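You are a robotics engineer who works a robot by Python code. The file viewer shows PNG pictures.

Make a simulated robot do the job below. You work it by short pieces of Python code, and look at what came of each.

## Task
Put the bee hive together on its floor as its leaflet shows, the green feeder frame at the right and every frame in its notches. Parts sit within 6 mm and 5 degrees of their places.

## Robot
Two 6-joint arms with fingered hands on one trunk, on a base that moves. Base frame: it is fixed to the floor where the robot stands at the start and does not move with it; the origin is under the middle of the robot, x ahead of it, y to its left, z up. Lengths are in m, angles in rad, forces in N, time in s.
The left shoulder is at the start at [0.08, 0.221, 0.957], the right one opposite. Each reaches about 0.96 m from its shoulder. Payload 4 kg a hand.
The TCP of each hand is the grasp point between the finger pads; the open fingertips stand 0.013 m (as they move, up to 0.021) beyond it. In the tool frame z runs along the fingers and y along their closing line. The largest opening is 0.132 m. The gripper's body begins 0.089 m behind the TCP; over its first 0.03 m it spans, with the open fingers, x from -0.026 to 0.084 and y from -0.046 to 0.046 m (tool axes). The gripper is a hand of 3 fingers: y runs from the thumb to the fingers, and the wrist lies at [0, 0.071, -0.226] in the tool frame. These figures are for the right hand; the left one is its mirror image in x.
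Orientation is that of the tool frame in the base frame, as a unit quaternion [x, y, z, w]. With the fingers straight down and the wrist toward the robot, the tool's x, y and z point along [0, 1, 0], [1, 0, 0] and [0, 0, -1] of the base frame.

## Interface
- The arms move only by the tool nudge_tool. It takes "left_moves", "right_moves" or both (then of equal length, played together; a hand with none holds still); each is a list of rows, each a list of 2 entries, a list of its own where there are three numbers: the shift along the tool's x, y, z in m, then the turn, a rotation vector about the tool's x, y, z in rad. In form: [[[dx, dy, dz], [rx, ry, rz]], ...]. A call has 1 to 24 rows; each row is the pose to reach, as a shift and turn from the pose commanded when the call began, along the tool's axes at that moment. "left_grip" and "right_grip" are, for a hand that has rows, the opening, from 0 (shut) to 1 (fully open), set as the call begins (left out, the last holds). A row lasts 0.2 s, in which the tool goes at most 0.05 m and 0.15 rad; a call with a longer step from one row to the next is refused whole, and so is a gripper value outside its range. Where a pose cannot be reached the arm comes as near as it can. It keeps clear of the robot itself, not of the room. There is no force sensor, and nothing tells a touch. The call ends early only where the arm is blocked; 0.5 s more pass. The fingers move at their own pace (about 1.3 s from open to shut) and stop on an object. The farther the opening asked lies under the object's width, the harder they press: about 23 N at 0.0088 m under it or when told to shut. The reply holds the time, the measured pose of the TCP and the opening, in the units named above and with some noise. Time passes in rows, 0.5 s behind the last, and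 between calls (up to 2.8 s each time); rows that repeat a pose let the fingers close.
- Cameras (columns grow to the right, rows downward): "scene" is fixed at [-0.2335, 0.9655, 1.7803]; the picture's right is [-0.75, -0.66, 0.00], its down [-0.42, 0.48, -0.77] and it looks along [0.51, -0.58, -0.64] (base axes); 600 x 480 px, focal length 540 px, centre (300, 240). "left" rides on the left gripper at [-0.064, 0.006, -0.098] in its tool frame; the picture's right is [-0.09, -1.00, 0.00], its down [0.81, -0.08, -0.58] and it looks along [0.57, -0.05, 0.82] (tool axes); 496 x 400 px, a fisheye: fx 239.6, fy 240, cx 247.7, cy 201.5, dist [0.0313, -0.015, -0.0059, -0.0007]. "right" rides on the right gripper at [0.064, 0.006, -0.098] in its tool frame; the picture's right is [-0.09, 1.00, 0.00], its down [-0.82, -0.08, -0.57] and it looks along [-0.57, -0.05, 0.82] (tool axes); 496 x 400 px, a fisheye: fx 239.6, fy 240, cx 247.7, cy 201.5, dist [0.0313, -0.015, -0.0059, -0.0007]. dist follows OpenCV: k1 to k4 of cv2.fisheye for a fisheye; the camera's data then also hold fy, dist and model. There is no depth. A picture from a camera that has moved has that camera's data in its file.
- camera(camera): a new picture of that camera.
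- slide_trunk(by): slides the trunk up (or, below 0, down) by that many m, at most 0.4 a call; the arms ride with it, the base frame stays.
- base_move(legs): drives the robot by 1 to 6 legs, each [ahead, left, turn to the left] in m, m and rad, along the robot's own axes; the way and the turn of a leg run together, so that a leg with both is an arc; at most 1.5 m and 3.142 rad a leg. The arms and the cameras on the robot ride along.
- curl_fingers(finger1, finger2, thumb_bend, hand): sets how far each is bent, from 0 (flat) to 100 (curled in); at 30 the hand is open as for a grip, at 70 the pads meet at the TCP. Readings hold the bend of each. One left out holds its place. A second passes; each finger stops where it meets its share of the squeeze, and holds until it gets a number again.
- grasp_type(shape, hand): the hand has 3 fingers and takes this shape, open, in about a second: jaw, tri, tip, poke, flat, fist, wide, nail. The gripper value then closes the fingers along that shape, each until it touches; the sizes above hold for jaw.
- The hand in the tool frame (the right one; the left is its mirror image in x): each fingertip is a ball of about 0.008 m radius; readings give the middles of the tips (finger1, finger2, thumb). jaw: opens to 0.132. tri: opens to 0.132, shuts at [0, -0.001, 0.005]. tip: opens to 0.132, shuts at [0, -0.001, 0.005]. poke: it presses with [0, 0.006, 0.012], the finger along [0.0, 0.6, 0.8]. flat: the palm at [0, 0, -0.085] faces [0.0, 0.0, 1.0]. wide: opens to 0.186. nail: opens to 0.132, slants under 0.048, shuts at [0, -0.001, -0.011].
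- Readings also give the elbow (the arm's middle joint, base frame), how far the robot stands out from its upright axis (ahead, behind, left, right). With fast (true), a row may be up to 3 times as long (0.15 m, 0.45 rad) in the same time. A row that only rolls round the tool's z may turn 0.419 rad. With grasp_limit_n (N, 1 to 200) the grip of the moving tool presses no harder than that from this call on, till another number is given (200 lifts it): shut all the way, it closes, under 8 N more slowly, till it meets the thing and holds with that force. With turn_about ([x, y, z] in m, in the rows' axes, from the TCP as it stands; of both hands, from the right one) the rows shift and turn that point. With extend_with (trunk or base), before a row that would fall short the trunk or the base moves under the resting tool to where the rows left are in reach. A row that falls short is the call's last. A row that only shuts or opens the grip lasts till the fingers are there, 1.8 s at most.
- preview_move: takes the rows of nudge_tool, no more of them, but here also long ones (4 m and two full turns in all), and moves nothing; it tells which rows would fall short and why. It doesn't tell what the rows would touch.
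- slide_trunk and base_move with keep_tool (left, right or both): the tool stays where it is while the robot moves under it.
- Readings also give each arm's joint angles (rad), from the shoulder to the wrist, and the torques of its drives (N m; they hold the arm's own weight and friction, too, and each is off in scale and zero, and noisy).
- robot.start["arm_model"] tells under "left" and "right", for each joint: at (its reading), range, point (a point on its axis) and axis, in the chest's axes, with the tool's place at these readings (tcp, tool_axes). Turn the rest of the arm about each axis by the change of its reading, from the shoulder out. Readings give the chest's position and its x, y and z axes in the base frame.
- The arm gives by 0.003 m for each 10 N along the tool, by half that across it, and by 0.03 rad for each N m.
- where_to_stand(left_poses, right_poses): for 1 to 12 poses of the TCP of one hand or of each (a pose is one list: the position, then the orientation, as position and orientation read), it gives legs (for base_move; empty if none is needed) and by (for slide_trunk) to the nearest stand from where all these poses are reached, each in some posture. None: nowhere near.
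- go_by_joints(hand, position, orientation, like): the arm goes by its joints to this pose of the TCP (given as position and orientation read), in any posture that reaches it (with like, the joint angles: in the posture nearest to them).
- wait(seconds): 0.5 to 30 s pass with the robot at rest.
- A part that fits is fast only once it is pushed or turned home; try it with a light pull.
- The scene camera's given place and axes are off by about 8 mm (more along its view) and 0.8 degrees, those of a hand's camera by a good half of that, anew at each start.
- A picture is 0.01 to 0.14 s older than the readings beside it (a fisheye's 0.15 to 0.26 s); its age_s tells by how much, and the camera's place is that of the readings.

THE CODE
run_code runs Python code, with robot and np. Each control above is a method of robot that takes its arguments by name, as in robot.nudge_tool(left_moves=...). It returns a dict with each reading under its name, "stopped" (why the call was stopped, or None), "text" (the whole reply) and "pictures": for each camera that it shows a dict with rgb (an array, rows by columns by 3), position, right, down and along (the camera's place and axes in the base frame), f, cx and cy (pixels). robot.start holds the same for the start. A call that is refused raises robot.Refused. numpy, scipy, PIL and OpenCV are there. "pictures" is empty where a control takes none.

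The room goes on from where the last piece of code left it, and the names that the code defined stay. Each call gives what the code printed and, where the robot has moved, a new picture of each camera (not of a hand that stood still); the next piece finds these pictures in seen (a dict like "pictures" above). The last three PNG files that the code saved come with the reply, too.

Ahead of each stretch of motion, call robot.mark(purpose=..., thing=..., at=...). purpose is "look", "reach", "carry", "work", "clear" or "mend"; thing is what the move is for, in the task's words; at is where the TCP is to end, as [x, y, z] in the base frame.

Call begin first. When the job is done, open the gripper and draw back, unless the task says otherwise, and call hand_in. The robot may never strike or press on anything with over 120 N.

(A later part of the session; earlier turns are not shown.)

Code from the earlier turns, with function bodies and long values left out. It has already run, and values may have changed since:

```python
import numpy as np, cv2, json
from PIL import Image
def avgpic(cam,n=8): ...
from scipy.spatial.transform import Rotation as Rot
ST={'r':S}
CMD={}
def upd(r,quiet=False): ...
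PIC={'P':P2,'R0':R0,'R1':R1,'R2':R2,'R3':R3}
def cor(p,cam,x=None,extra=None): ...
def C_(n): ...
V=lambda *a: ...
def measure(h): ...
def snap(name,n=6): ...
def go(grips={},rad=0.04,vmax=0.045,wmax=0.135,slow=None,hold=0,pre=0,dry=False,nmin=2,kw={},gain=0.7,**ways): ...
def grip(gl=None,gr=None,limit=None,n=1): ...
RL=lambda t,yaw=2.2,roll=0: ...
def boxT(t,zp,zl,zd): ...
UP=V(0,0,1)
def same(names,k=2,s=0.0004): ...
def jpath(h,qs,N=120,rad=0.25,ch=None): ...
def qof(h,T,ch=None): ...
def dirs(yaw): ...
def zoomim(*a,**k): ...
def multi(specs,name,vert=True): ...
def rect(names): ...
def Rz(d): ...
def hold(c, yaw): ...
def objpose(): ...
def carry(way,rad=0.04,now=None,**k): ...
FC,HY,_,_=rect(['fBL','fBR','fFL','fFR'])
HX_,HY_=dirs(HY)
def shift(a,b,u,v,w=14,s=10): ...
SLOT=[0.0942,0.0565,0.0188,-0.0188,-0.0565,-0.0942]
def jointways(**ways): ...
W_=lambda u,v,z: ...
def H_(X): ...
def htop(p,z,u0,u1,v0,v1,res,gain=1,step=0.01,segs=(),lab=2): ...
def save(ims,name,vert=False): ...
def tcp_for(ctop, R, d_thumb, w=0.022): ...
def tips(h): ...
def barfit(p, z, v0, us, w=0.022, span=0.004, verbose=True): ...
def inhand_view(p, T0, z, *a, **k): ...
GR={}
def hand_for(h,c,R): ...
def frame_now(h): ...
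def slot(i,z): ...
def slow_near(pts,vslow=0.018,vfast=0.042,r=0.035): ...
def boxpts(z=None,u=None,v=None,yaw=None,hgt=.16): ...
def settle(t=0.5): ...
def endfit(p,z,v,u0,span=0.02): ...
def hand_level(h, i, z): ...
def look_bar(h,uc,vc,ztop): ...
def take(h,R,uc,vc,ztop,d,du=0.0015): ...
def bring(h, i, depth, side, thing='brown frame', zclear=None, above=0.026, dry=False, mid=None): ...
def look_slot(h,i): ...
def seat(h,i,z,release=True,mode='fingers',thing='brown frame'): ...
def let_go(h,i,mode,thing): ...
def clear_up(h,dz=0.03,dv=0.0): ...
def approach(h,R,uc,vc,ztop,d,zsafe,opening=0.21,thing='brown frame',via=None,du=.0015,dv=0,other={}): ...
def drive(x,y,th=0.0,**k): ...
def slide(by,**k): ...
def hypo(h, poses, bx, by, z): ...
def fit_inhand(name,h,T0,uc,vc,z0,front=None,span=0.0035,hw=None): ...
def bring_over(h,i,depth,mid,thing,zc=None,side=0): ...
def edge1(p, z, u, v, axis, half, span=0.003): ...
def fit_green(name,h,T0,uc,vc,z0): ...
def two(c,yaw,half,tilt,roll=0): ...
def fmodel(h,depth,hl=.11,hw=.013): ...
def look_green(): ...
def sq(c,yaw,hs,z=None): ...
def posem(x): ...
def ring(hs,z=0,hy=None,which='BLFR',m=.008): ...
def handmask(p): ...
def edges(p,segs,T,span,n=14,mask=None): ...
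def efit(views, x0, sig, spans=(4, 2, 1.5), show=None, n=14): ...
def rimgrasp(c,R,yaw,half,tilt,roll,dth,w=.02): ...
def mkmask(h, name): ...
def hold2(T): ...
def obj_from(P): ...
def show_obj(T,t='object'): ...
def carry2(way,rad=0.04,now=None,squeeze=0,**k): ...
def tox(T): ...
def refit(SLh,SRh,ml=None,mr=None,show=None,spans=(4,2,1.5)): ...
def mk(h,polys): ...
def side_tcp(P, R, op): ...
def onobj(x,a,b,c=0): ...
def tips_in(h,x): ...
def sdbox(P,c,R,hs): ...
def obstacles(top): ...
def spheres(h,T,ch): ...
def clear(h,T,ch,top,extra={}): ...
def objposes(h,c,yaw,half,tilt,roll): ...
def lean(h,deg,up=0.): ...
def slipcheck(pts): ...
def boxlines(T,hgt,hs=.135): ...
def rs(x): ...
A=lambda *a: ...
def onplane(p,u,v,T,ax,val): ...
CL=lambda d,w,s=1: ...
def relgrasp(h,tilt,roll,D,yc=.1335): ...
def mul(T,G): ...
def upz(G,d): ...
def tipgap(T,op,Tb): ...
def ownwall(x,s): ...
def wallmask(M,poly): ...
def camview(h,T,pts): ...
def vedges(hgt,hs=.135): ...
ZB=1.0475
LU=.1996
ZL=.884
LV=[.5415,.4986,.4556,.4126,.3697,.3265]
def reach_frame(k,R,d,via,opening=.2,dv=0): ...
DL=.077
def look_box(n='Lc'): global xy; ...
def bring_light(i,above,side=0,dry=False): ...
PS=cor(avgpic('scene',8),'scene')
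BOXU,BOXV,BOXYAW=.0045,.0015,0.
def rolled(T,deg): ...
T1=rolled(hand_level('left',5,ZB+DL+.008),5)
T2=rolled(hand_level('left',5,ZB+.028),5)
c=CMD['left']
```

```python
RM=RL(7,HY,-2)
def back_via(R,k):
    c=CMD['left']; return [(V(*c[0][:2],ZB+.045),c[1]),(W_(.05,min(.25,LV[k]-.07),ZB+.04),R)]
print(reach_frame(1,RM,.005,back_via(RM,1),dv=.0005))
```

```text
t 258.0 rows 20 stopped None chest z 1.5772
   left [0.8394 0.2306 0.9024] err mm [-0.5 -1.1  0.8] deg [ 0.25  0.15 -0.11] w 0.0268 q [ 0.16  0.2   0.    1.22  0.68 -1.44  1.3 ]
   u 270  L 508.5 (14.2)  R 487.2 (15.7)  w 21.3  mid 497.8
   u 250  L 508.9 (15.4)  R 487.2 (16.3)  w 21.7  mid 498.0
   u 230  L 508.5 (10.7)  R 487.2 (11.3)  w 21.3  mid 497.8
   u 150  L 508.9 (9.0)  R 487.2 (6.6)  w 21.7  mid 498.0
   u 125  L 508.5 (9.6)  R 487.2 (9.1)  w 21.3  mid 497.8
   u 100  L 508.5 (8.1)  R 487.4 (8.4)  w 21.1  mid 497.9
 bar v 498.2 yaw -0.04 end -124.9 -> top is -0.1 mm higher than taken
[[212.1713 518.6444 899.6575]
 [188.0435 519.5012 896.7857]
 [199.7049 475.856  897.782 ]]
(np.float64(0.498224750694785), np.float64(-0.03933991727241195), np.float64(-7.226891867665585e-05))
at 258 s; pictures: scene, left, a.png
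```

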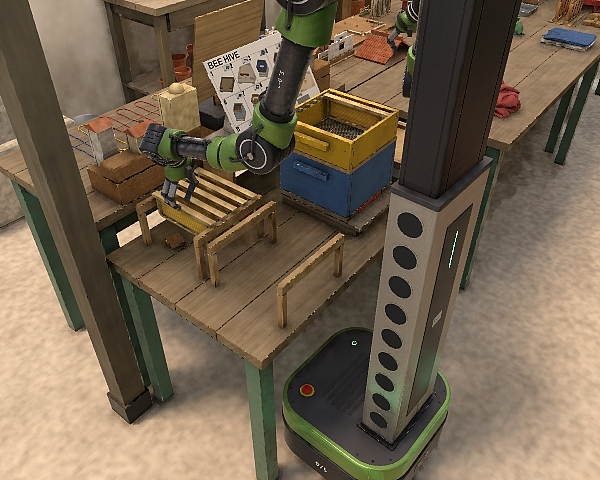

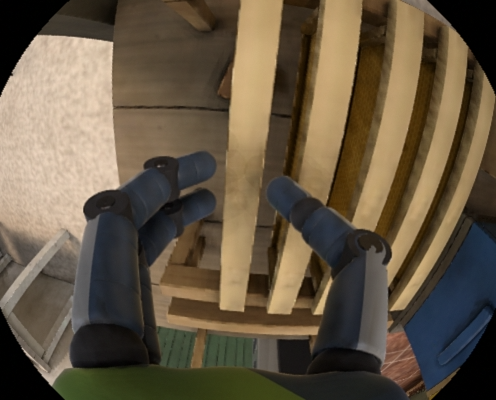

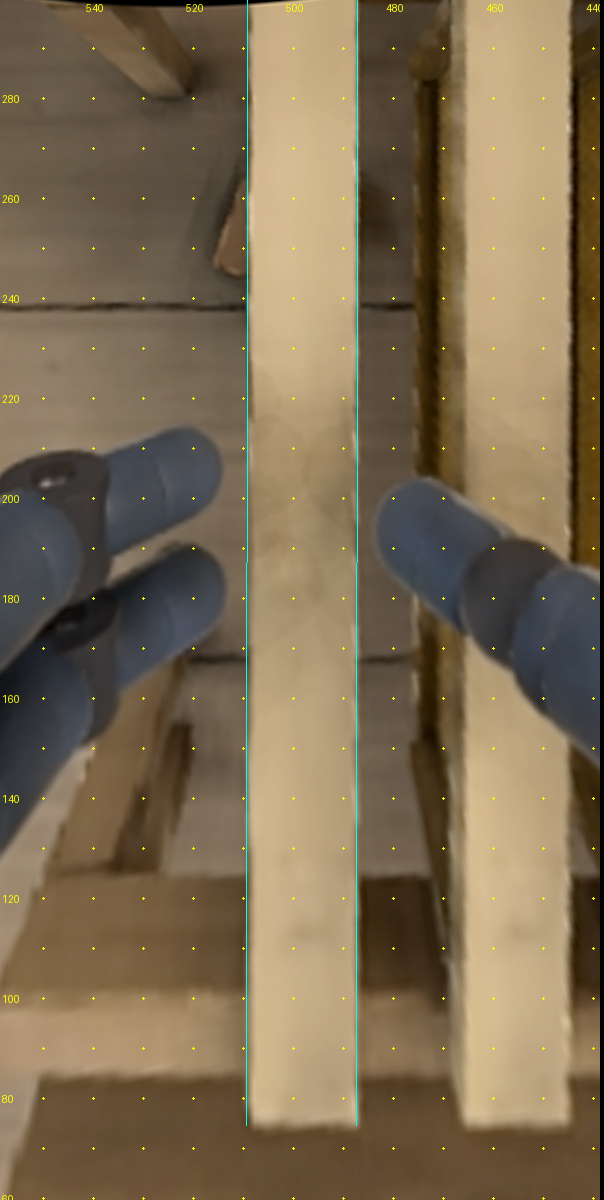

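```python
def bring_light(i,above=.026,side=.006,dry=False):
    c=CMD['left']; T2=hand_level('left',i,ZB+above); T1=(hand_level('left',i,ZB+DL+.022)[0]+HY_*side,T2[1]); cv=H_(c[0])[1]
    robot.mark(purpose='carry',thing='light frame',at=hand_level('left',i,ZB+.002)[0].tolist())
    way=[(V(*c[0][:2],c[0][2]+DL+.022),c[1]),(W_(.045,min(.25,cv-.06),T1[0][2]+.002),T2[1]),T1,(T2[0]+UP*.012,T2[1]),T2]
    k=dict(left=way,rad=[0,.025,.07,.014,.01,0],slow=slow_near([c[0],T1[0],T2[0]],.02,.047,.025))
    rows=go(**k,dry=True)
    if dry: return rows
    R_=rows['left']
    if len(R_)>24:
        n=len(R_); k['left']=way[:3]; k['rad']=[0,.025,.07,0]; go(**k)
        if not ST['ok'] or ST['r']['left_width']<.012: return
        go(left=way[3:],rad=[0,.01,0],vmax=.02)
    else: go(**k)
    settle(); look_slot('left',i); print(tips('left')*1000)
TK=take('left',RM,LU,.4981,ZL,.005,du=.001)
if TK is not None and ST['r']['left_width']>.015: bring_light(4)
```

```text
t 259.6 rows 3 stopped None chest z 1.5772
   left [0.839  0.2325 0.8841] err mm [-0.9  1.8  0.5] deg [-0.23 -0.05 -0.12] w 0.0268 q [ 0.17  0.22  0.    1.14  0.69 -1.39  1.25]
[[211.7786 520.6331 881.1876]
 [187.6599 521.4705 878.2347]
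 [199.3082 477.8328 879.6366]]
t 260.7 left [0.8397 0.2307 0.8827] w 0.0203 [[-0.0129, 0.0161, 0.0052], [0.0126, 0.0165, 0.005], [0.0006, -0.0158, 0.0031]] [-3.16, 20.94, 0.03, 7.45, 0.85, -0.3, -0.35]
[[213.1631 514.2325 879.5755]
 [187.8278 514.6845 876.6823]
 [199.5535 482.3143 879.0447]]
 in hand: dv 0.4 mm dz -0.1 mm yaw 0.43 pitch(front up) -0.43; end -123.3; res [-0.1  0.2  0.5  0.1 -0.5  0.1 -0.8 -0.  -0.5 -0.   0.3 -0.3  1.1  0.1  0.1 -0.1 -0.1]
 check left min margin 0.33 at 9/22 lowest elbow [0.3997 0.2102 1.2021]
rows 22 every row is in reach
t 265.9 rows 22 stopped None chest z 1.5767
   left [ 0.6662 -0.3313  1.0713] err mm [ 3.2 -2.7 -1.4] deg [-0.03  0.07  0.41] w 0.0201 q [-1.07  0.5   0.    1.27  0.21 -1.13  2.61]
 in hand: dv 1.3 mm dz 0.3 mm yaw 0.19 pitch(front up) -0.49; end -123.8; res [-0.3 -0.3  3.8 -0.3  0.1 -0.3  0.4 -0.3  0.8 -0.1 -0.2 -0.1  0.2 -0.4  0.   0.6 -0.2]
 frame (array([ 132.3232,  -56.5967, 1073.5878]), array([-117.6667,  -57.3049, 1071.4632]))  slot v -55.0
[[  20.8019  -41.7307 1068.1645]
 [  -4.5331  -41.2754 1065.2688]
 [   7.1909  -73.6478 1067.6089]]
at 266 s; pictures: scene, left, a.png, b.png
```

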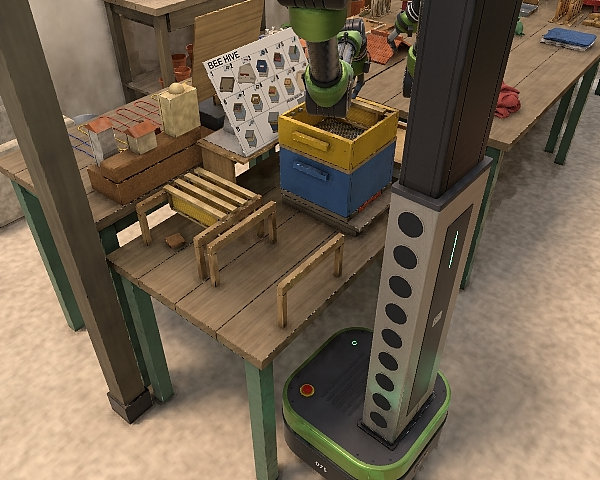

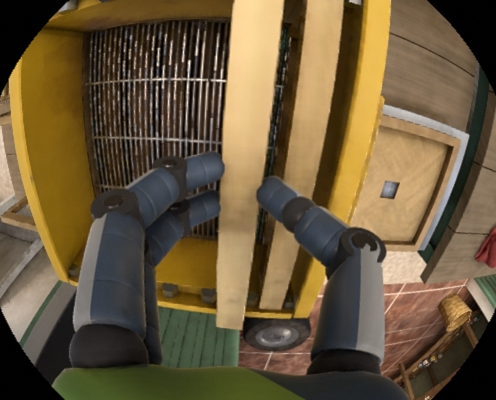

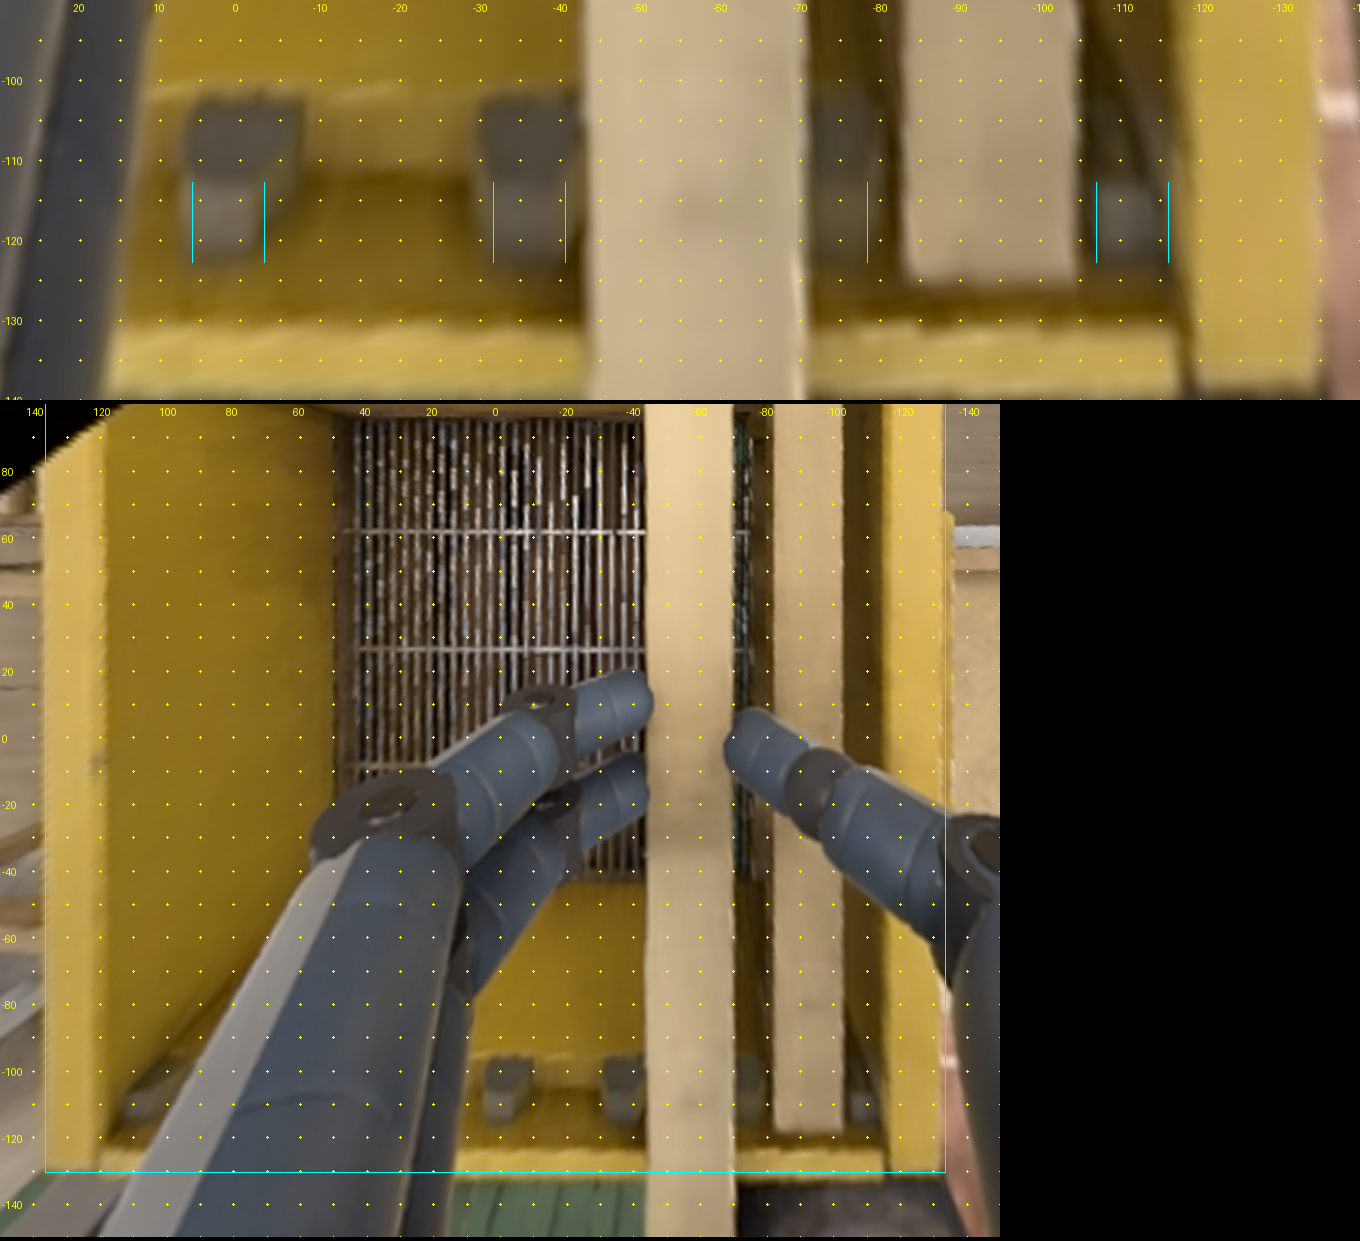

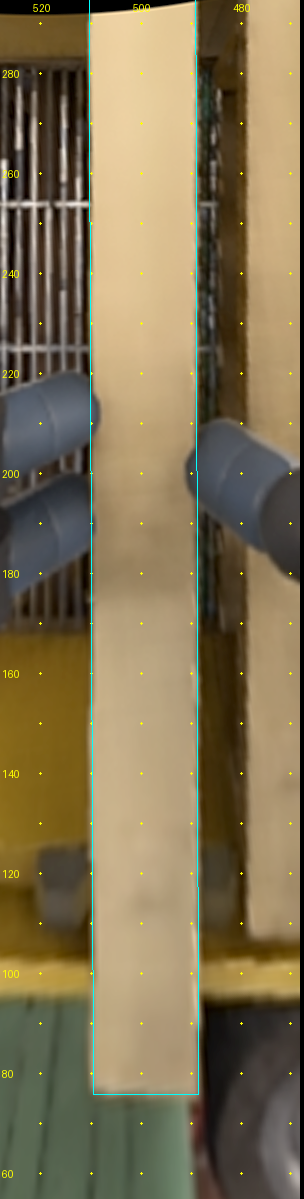

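```python
BOXU=.004
seat('left',4,ZB+0.0012,mode='fingers',thing='light frame')
```

```text
t 267.7 rows 5 stopped None chest z 1.5767
   left [ 0.6613 -0.329   1.0476] err mm [-1.3  0.5  0.1] deg [ 0.12 -0.01 -0.3 ] w 0.0197 q [-1.08  0.48  0.    1.23  0.22 -1.07  2.59]
 frame (array([ 127.7008,  -55.0793, 1049.8922]), array([-122.287 ,  -53.7592, 1047.8016])) slot v -55.0 [-2.9, 28.28, -0.03, 8.74, 0.48, 0.25, -0.36] [65.0, 65.0, 64.0]
[[-0.012, 0.0245, 0.0044], [0.0123, 0.0248, 0.0053], [0.0002, -0.0165, 0.0029]]
at 269 s; pictures: scene, left, a.png
```

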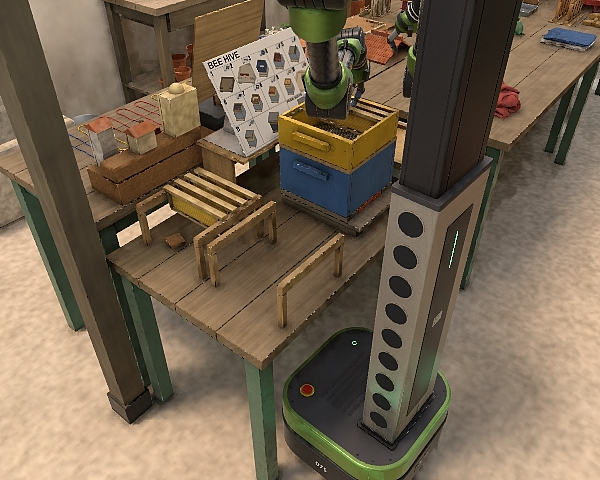

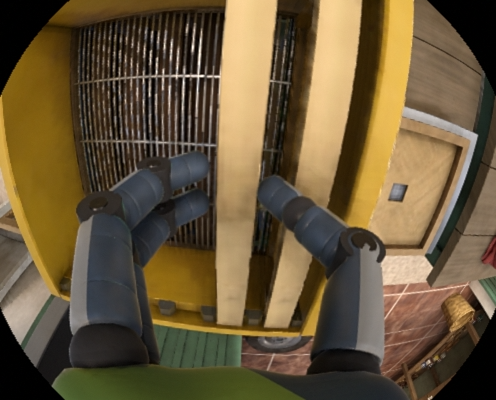

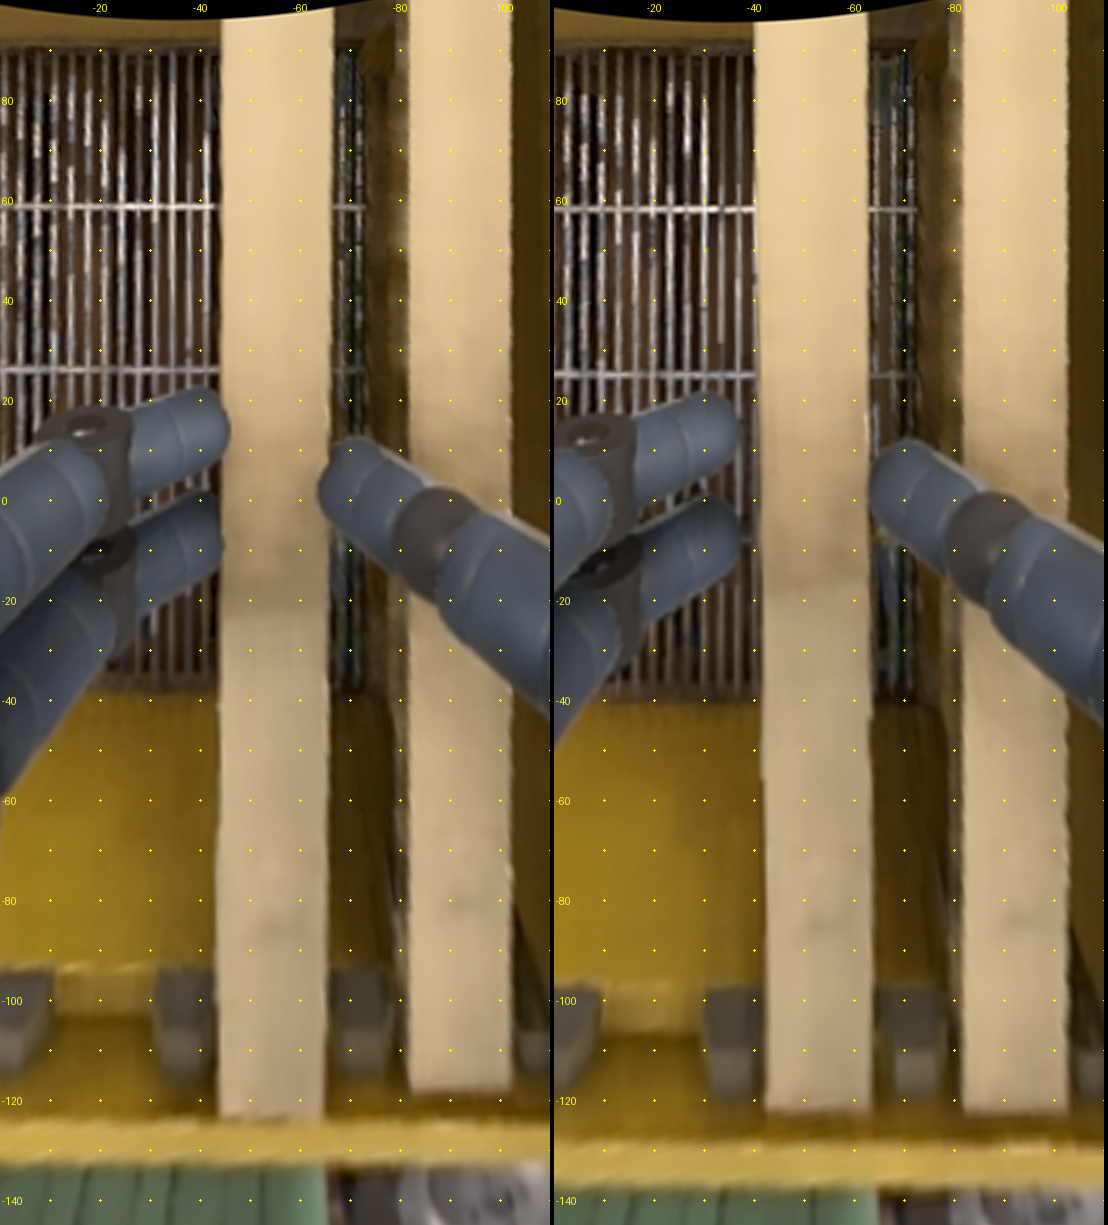

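```python
def check_frames(idx,n='Lg'):
    snap(n); q=C_(n); ims=[htop(q,ZB-.0025,-.145,.145,-.14,.14,.0003,1.3)]
    for i in idx:
        E=barfit(q,ZB-.0025,BOXV+SLOT[i],np.array([.085,.06,-.08,-.105]),w=.0212,span=.0045,verbose=False)
        print('  slot',i+1,'v',((E[:,1]+E[:,3])*500).round(1),'w',((E[:,1]-E[:,3])*1000).round(1),'slot v %.1f'%((BOXV+SLOT[i])*1000))
    snap('Rp'); ims.append(htop(C_('Rp'),ZB-.0025,-.145,.145,-.14,.14,.0004,1.3)); save(ims,'a.png')
clear_up('left',.032,-.002); settle(); check_frames([4,5])
```

```text
t 270.4 rows 2 stopped None chest z 1.5766
   left [ 0.662  -0.3309  1.0805] err mm [-0.7  0.6  1.1] deg [ 0.07 -0.03 -0.28] w 0.0281 q [-1.08  0.49  0.    1.31  0.21 -1.16  2.61]
  slot 5 v [-55.2 -54.8 -55.2 -55. ] w [21.5 22.1 21.2 21.5] slot v -55.0
  slot 6 v [-93.4 -93.4 -93.6 -93.7] w [20.7 20.9 20.9 20.8] slot v -92.7
at 271 s; pictures: scene, left, a.png
```

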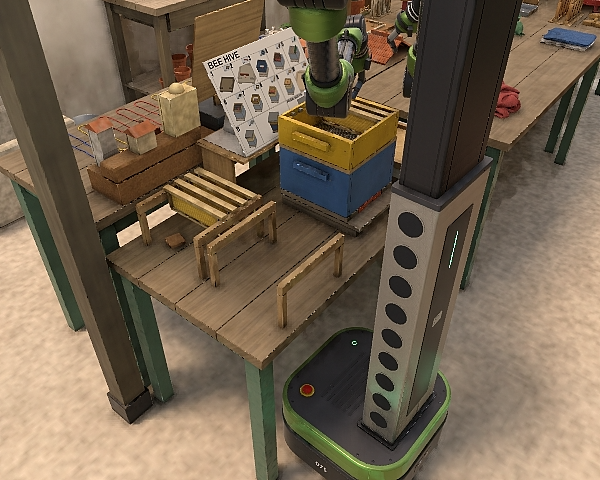

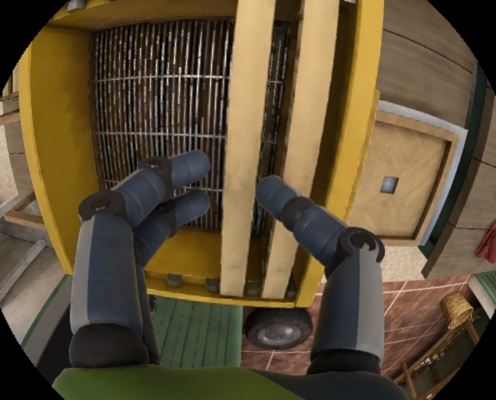

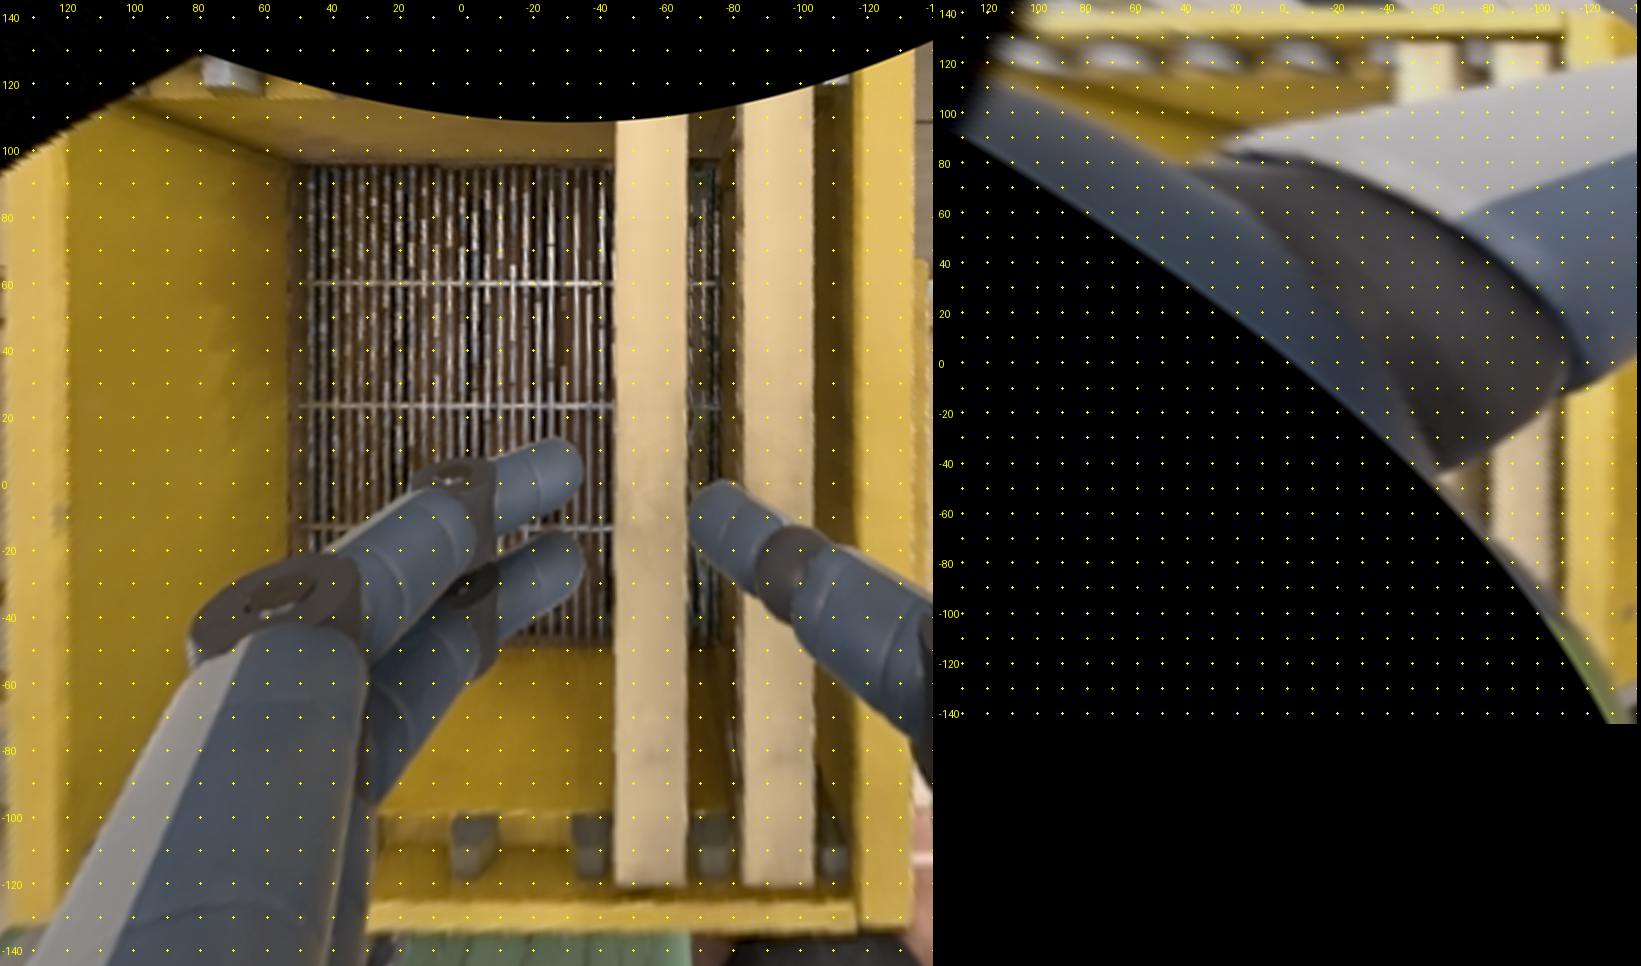

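```python
def let_go(h,i,mode,thing):
    robot.mark(purpose='clear',thing=thing,at=(CMD[h][0]+UP*.035).tolist()); v=BOXV+SLOT[i]
    if mode=='fingers':
        upd(robot.curl_fingers(finger1=60.5,finger2=60.5,thumb_bend=64,hand=h),True); measure(h)
    else: grip(**{'gl' if h=='left' else 'gr':mode})
    n=h[0].upper()+'f'; snap(n); print(ST['r'][h+'_fingertips'])
    return [htop(C_(n),ZB-.002,-.145,.1,v-.055,v+.055,.0002,1.3)]
def via2(R,k): return [(W_(.05,min(.25,LV[k]-.07),ZB+.045),R)]
def reach_frame(k,R,d,via,opening=.2,dv=0):
    g=tcp_for(W_(LU+.001,LV[k]+dv,ZL),R,d); c=CMD['left']
    robot.mark(purpose='reach',thing='light frame',at=g.tolist())
    way=via+[(V(*g[:2],ZL+.075),R),(g+UP*.018,R)]
    go(left=way,rad=[0]+[.06]*len(via)+[.045,0],slow=slow_near([g+UP*.018],0.016,0.047,0.03),grips={'left':opening})
    settle(); return look_bar('left',LU,LV[k],ZL)
LV[2]=.4552
vb=reach_frame(2,RM,.005,via2(RM,2),dv=.0005); print(vb)
```

```text
t 274.8 rows 17 stopped None chest z 1.5769
   left [0.8426 0.1904 0.9014] err mm [ 1.2  2.1 -0.2] deg [ 0.25 -0.02 -0.11] w 0.0258 q [ 0.07  0.2   0.    1.22  0.68 -1.38  1.37]
   u 270  L 466.3 (15.5)  R 444.6 (15.2)  w 21.7  mid 455.5
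   u 250  L 465.9 (15.0)  R 444.5 (13.2)  w 21.4  mid 455.2
   u 230  L 465.8 (9.1)  R 444.5 (10.9)  w 21.3  mid 455.1
   u 150  L 465.6 (9.8)  R 444.4 (8.5)  w 21.2  mid 455.0
   u 125  L 465.8 (10.5)  R 444.3 (9.7)  w 21.5  mid 455.0
   u 100  L 465.9 (10.7)  R 444.4 (10.5)  w 21.5  mid 455.1
 bar v 455.5 yaw 0.07 end -125.3 -> top is 0.2 mm higher than taken
[[213.6936 478.3131 898.9469]
 [189.7588 478.9279 894.5044]
 [201.4044 436.2468 896.4831]]
(np.float64(0.45546630701324176), np.float64(0.07474584281743497), np.float64(0.0002132492908525927))
at 275 s; pictures: scene, left, a.png
```

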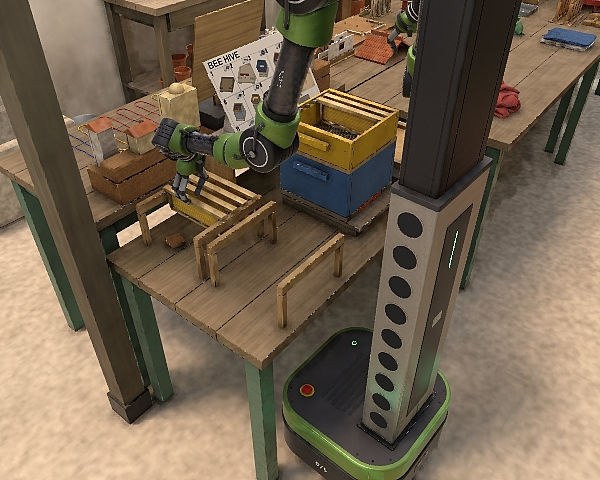

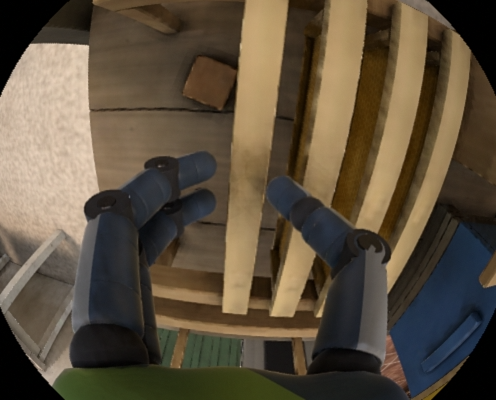

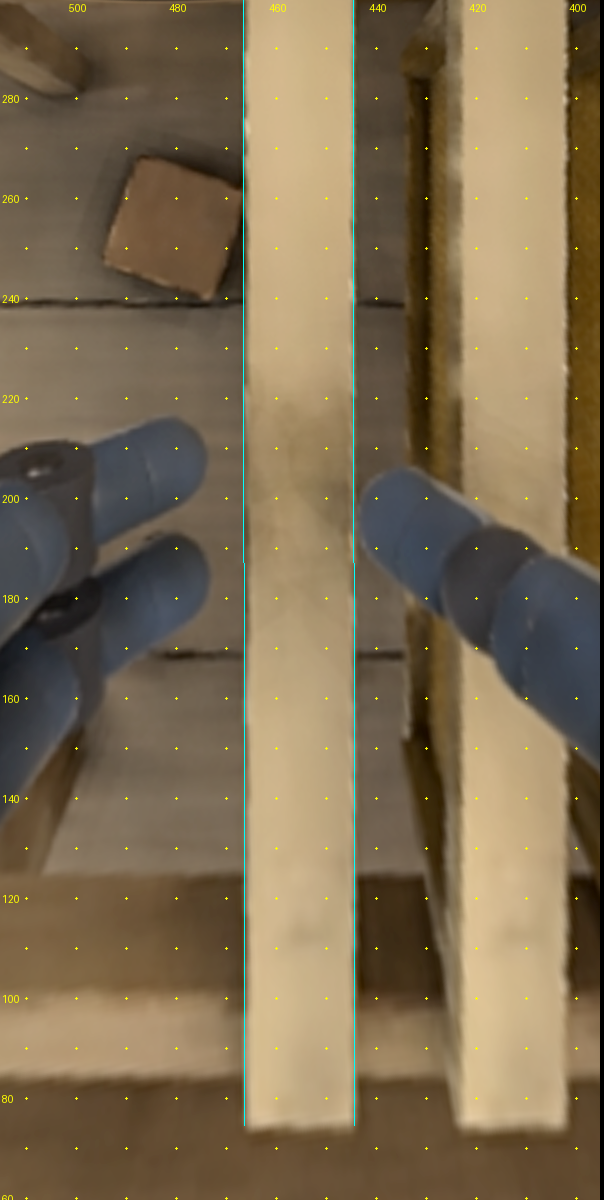

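```python
PIC['Lcov1']=PIC['Lt']
TK=take('left',RM,LU,.4552,ZL,.005,du=.001); PIC['Lcov2']=PIC['La']
if TK is not None and ST['r']['left_width']>.015: bring_light(3)
```

```text
t 276.5 rows 3 stopped None chest z 1.5769
   left [0.8402 0.1864 0.8852] err mm [-1.2 -1.4  1.6] deg [ 0.21 -0.02 -0.14] w 0.0258 q [ 0.06  0.2   0.    1.16  0.69 -1.33  1.34]
[[211.3978 474.2103 882.7839]
 [187.4627 474.8385 878.3448]
 [199.0795 432.1508 880.3513]]
t 277.6 left [0.8406 0.1876 0.8831] w 0.0187 [[-0.0114, 0.0163, 0.0046], [0.0117, 0.0171, 0.0049], [-0.0001, -0.0159, 0.0028]] [-2.99, 20.18, -0.25, 8.09, 0.84, -0.3, -0.35]
[[211.132  471.2934 880.5821]
 [188.2417 472.1671 877.4817]
 [199.7629 439.0786 879.7322]]
 in hand: dv 0.3 mm dz 0.2 mm yaw 0.25 pitch(front up) -0.18; end -124.7; res [ 0.4 -0.3 -0.1 -0.1  0.2 -0.1 -0.3 -0.3  1.2 -0.   0.5 -0.1 -0.5 -0.1 -0.   0.3 -0.1]
 check left min margin 0.34 at 9/20 lowest elbow [0.4042 0.2067 1.2023]
rows 20 every row is in reach
t 282.2 rows 20 stopped None chest z 1.5778
   left [ 0.6611 -0.2894  1.0756] err mm [0.1 2.3 2.7] deg [-0.31  0.11  0.24] w 0.0188 q [-1.04  0.39  0.    1.46  0.23 -1.21  2.59]
 in hand: dv 0.5 mm dz 0.3 mm yaw -0.21 pitch(front up) -0.61; end -123.3; res [ 0.6 -0.1 -0.3 -0.1  0.7 -0.4  0.9 -0.7 -0.5 -0.7 -0.2  0.5  1.1 -0.1  0.   0.5 -0.2]
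 frame (array([ 128.9685,  -15.2227, 1077.3403]), array([-121.02  ,  -14.2654, 1075.1404]))  slot v -17.3
[[  15.4783    0.5918 1072.8882]
 [  -7.418     1.444  1069.8264]
 [   4.1044  -31.6273 1072.3116]]
at 283 s; pictures: scene, left, a.png, b.png
```

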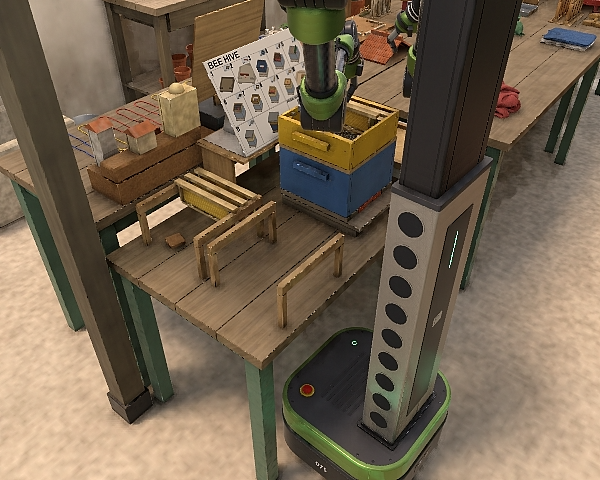

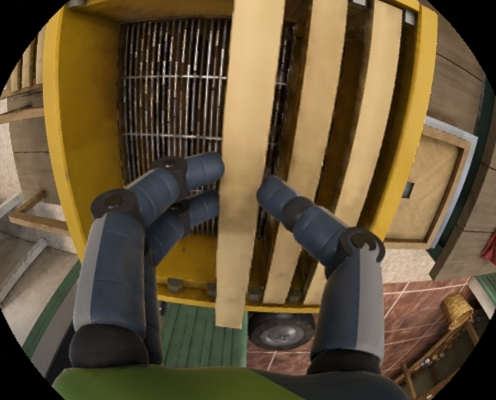

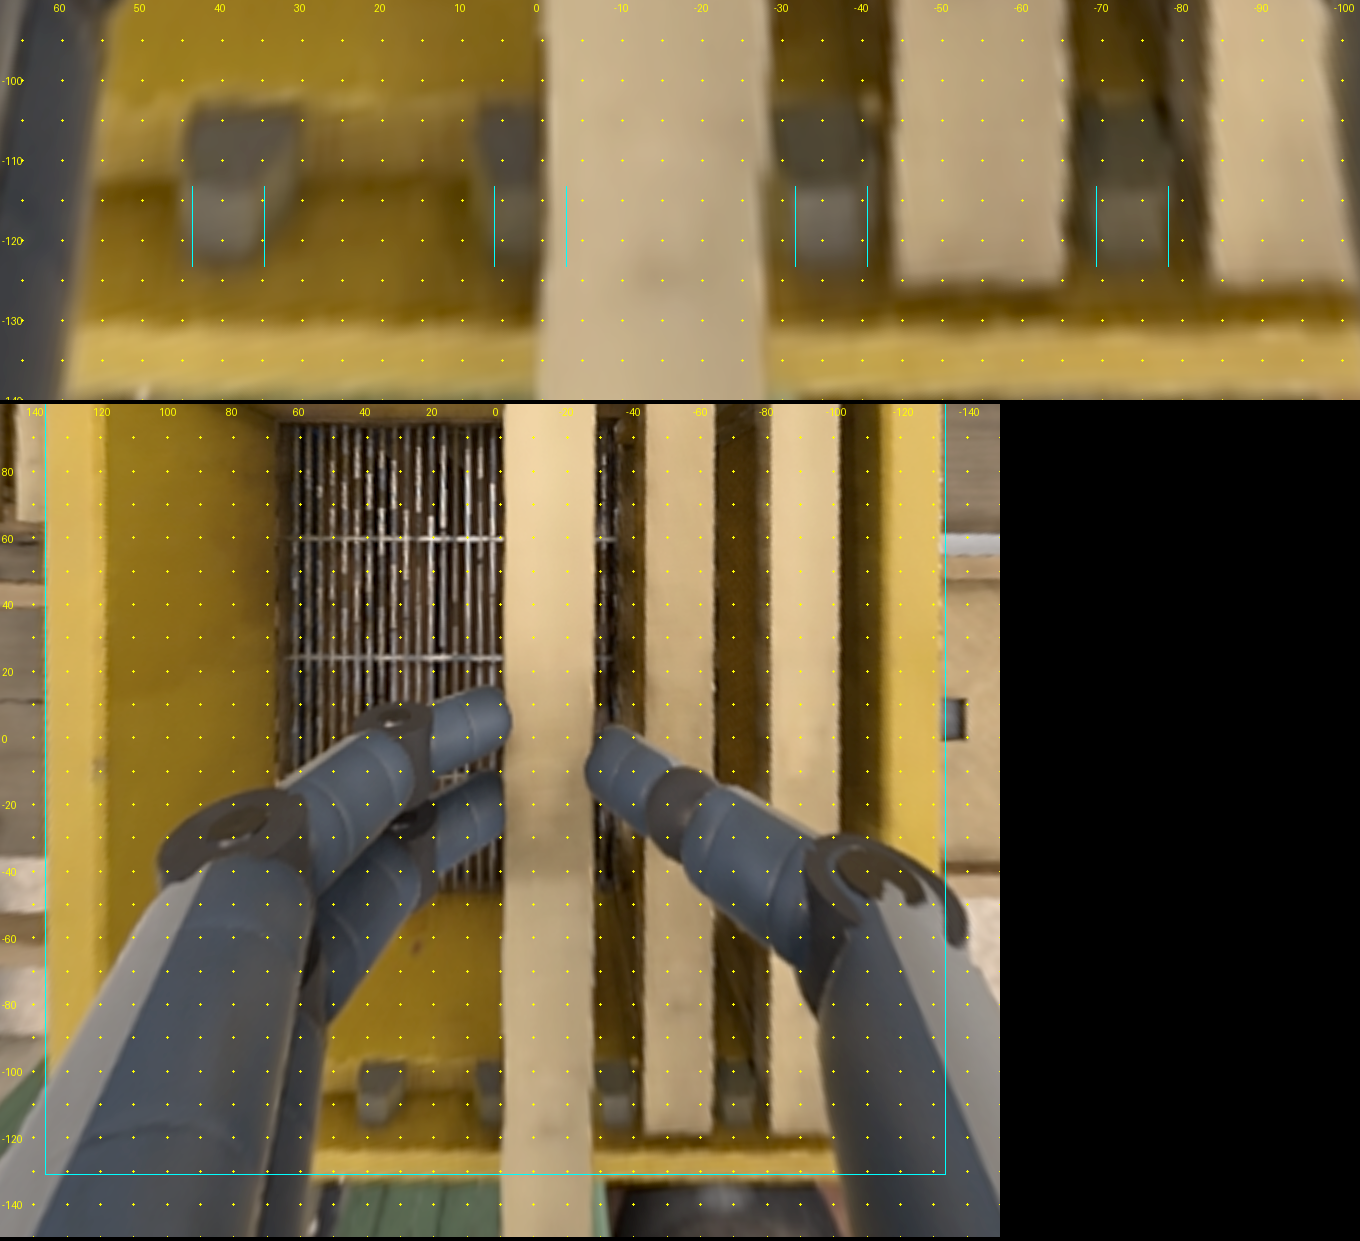

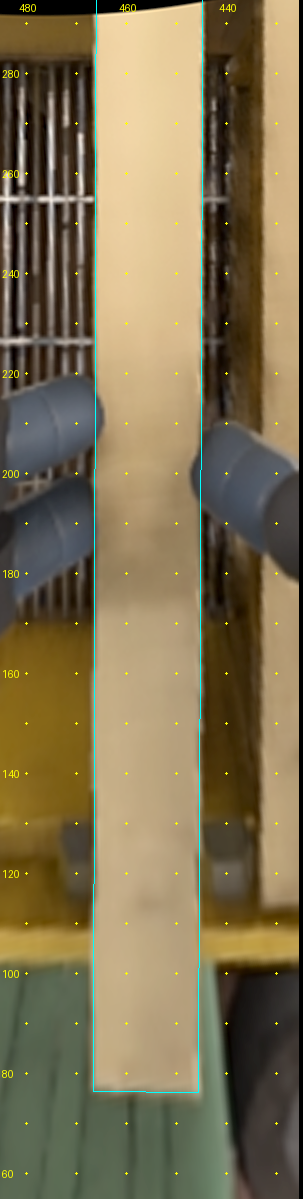

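```python
seat('left',3,ZB+0.001,mode='fingers',thing='light frame'); im=np.array(Image.open('a.png')); Image.fromarray(im).save('b.png')
clear_up('left',.032,0.0); settle(); check_frames([3,4,5])
```

```text
t 284.0 rows 5 stopped None chest z 1.5778
   left [ 0.6595 -0.2921  1.0482] err mm [-1.4 -0.1  0.4] deg [-0.06 -0.05 -0.29] w 0.0188 q [-1.05  0.39  0.    1.38  0.23 -1.13  2.58]
 frame (array([ 127.5861,  -18.0155, 1050.1054]), array([-122.3991,  -16.7584, 1047.6862])) slot v -17.3 [-3.11, 25.41, -0.03, 7.97, 0.57, 0.2, -0.38] [65.0, 65.0, 64.0]
[[-0.0117, 0.0243, 0.0049], [0.0115, 0.0241, 0.0048], [0.0003, -0.019, 0.0027]]
t 286.5 rows 2 stopped None chest z 1.5776
   left [ 0.6613 -0.2946  1.0803] err mm [ 0.4 -2.6  0.5] deg [-0.07 -0.09 -0.3 ] w 0.0303 q [-1.05  0.4   0.    1.46  0.22 -1.22  2.6 ]
  slot 4 v [-18.4 -19.6 -21.6 -21.8] w [28.  25.6 20.8 21.2] slot v -17.3
  slot 5 v [-59.3 -55.7 -59.1 -58.6] w [21.6 28.8 22.  23. ] slot v -55.0
  slot 6 v [-97.2 -97.2 -92.7 -96.2] w [21.2 21.2 12.2 19.3] slot v -92.7
at 287 s; pictures: scene, left, b.png, a.png
```

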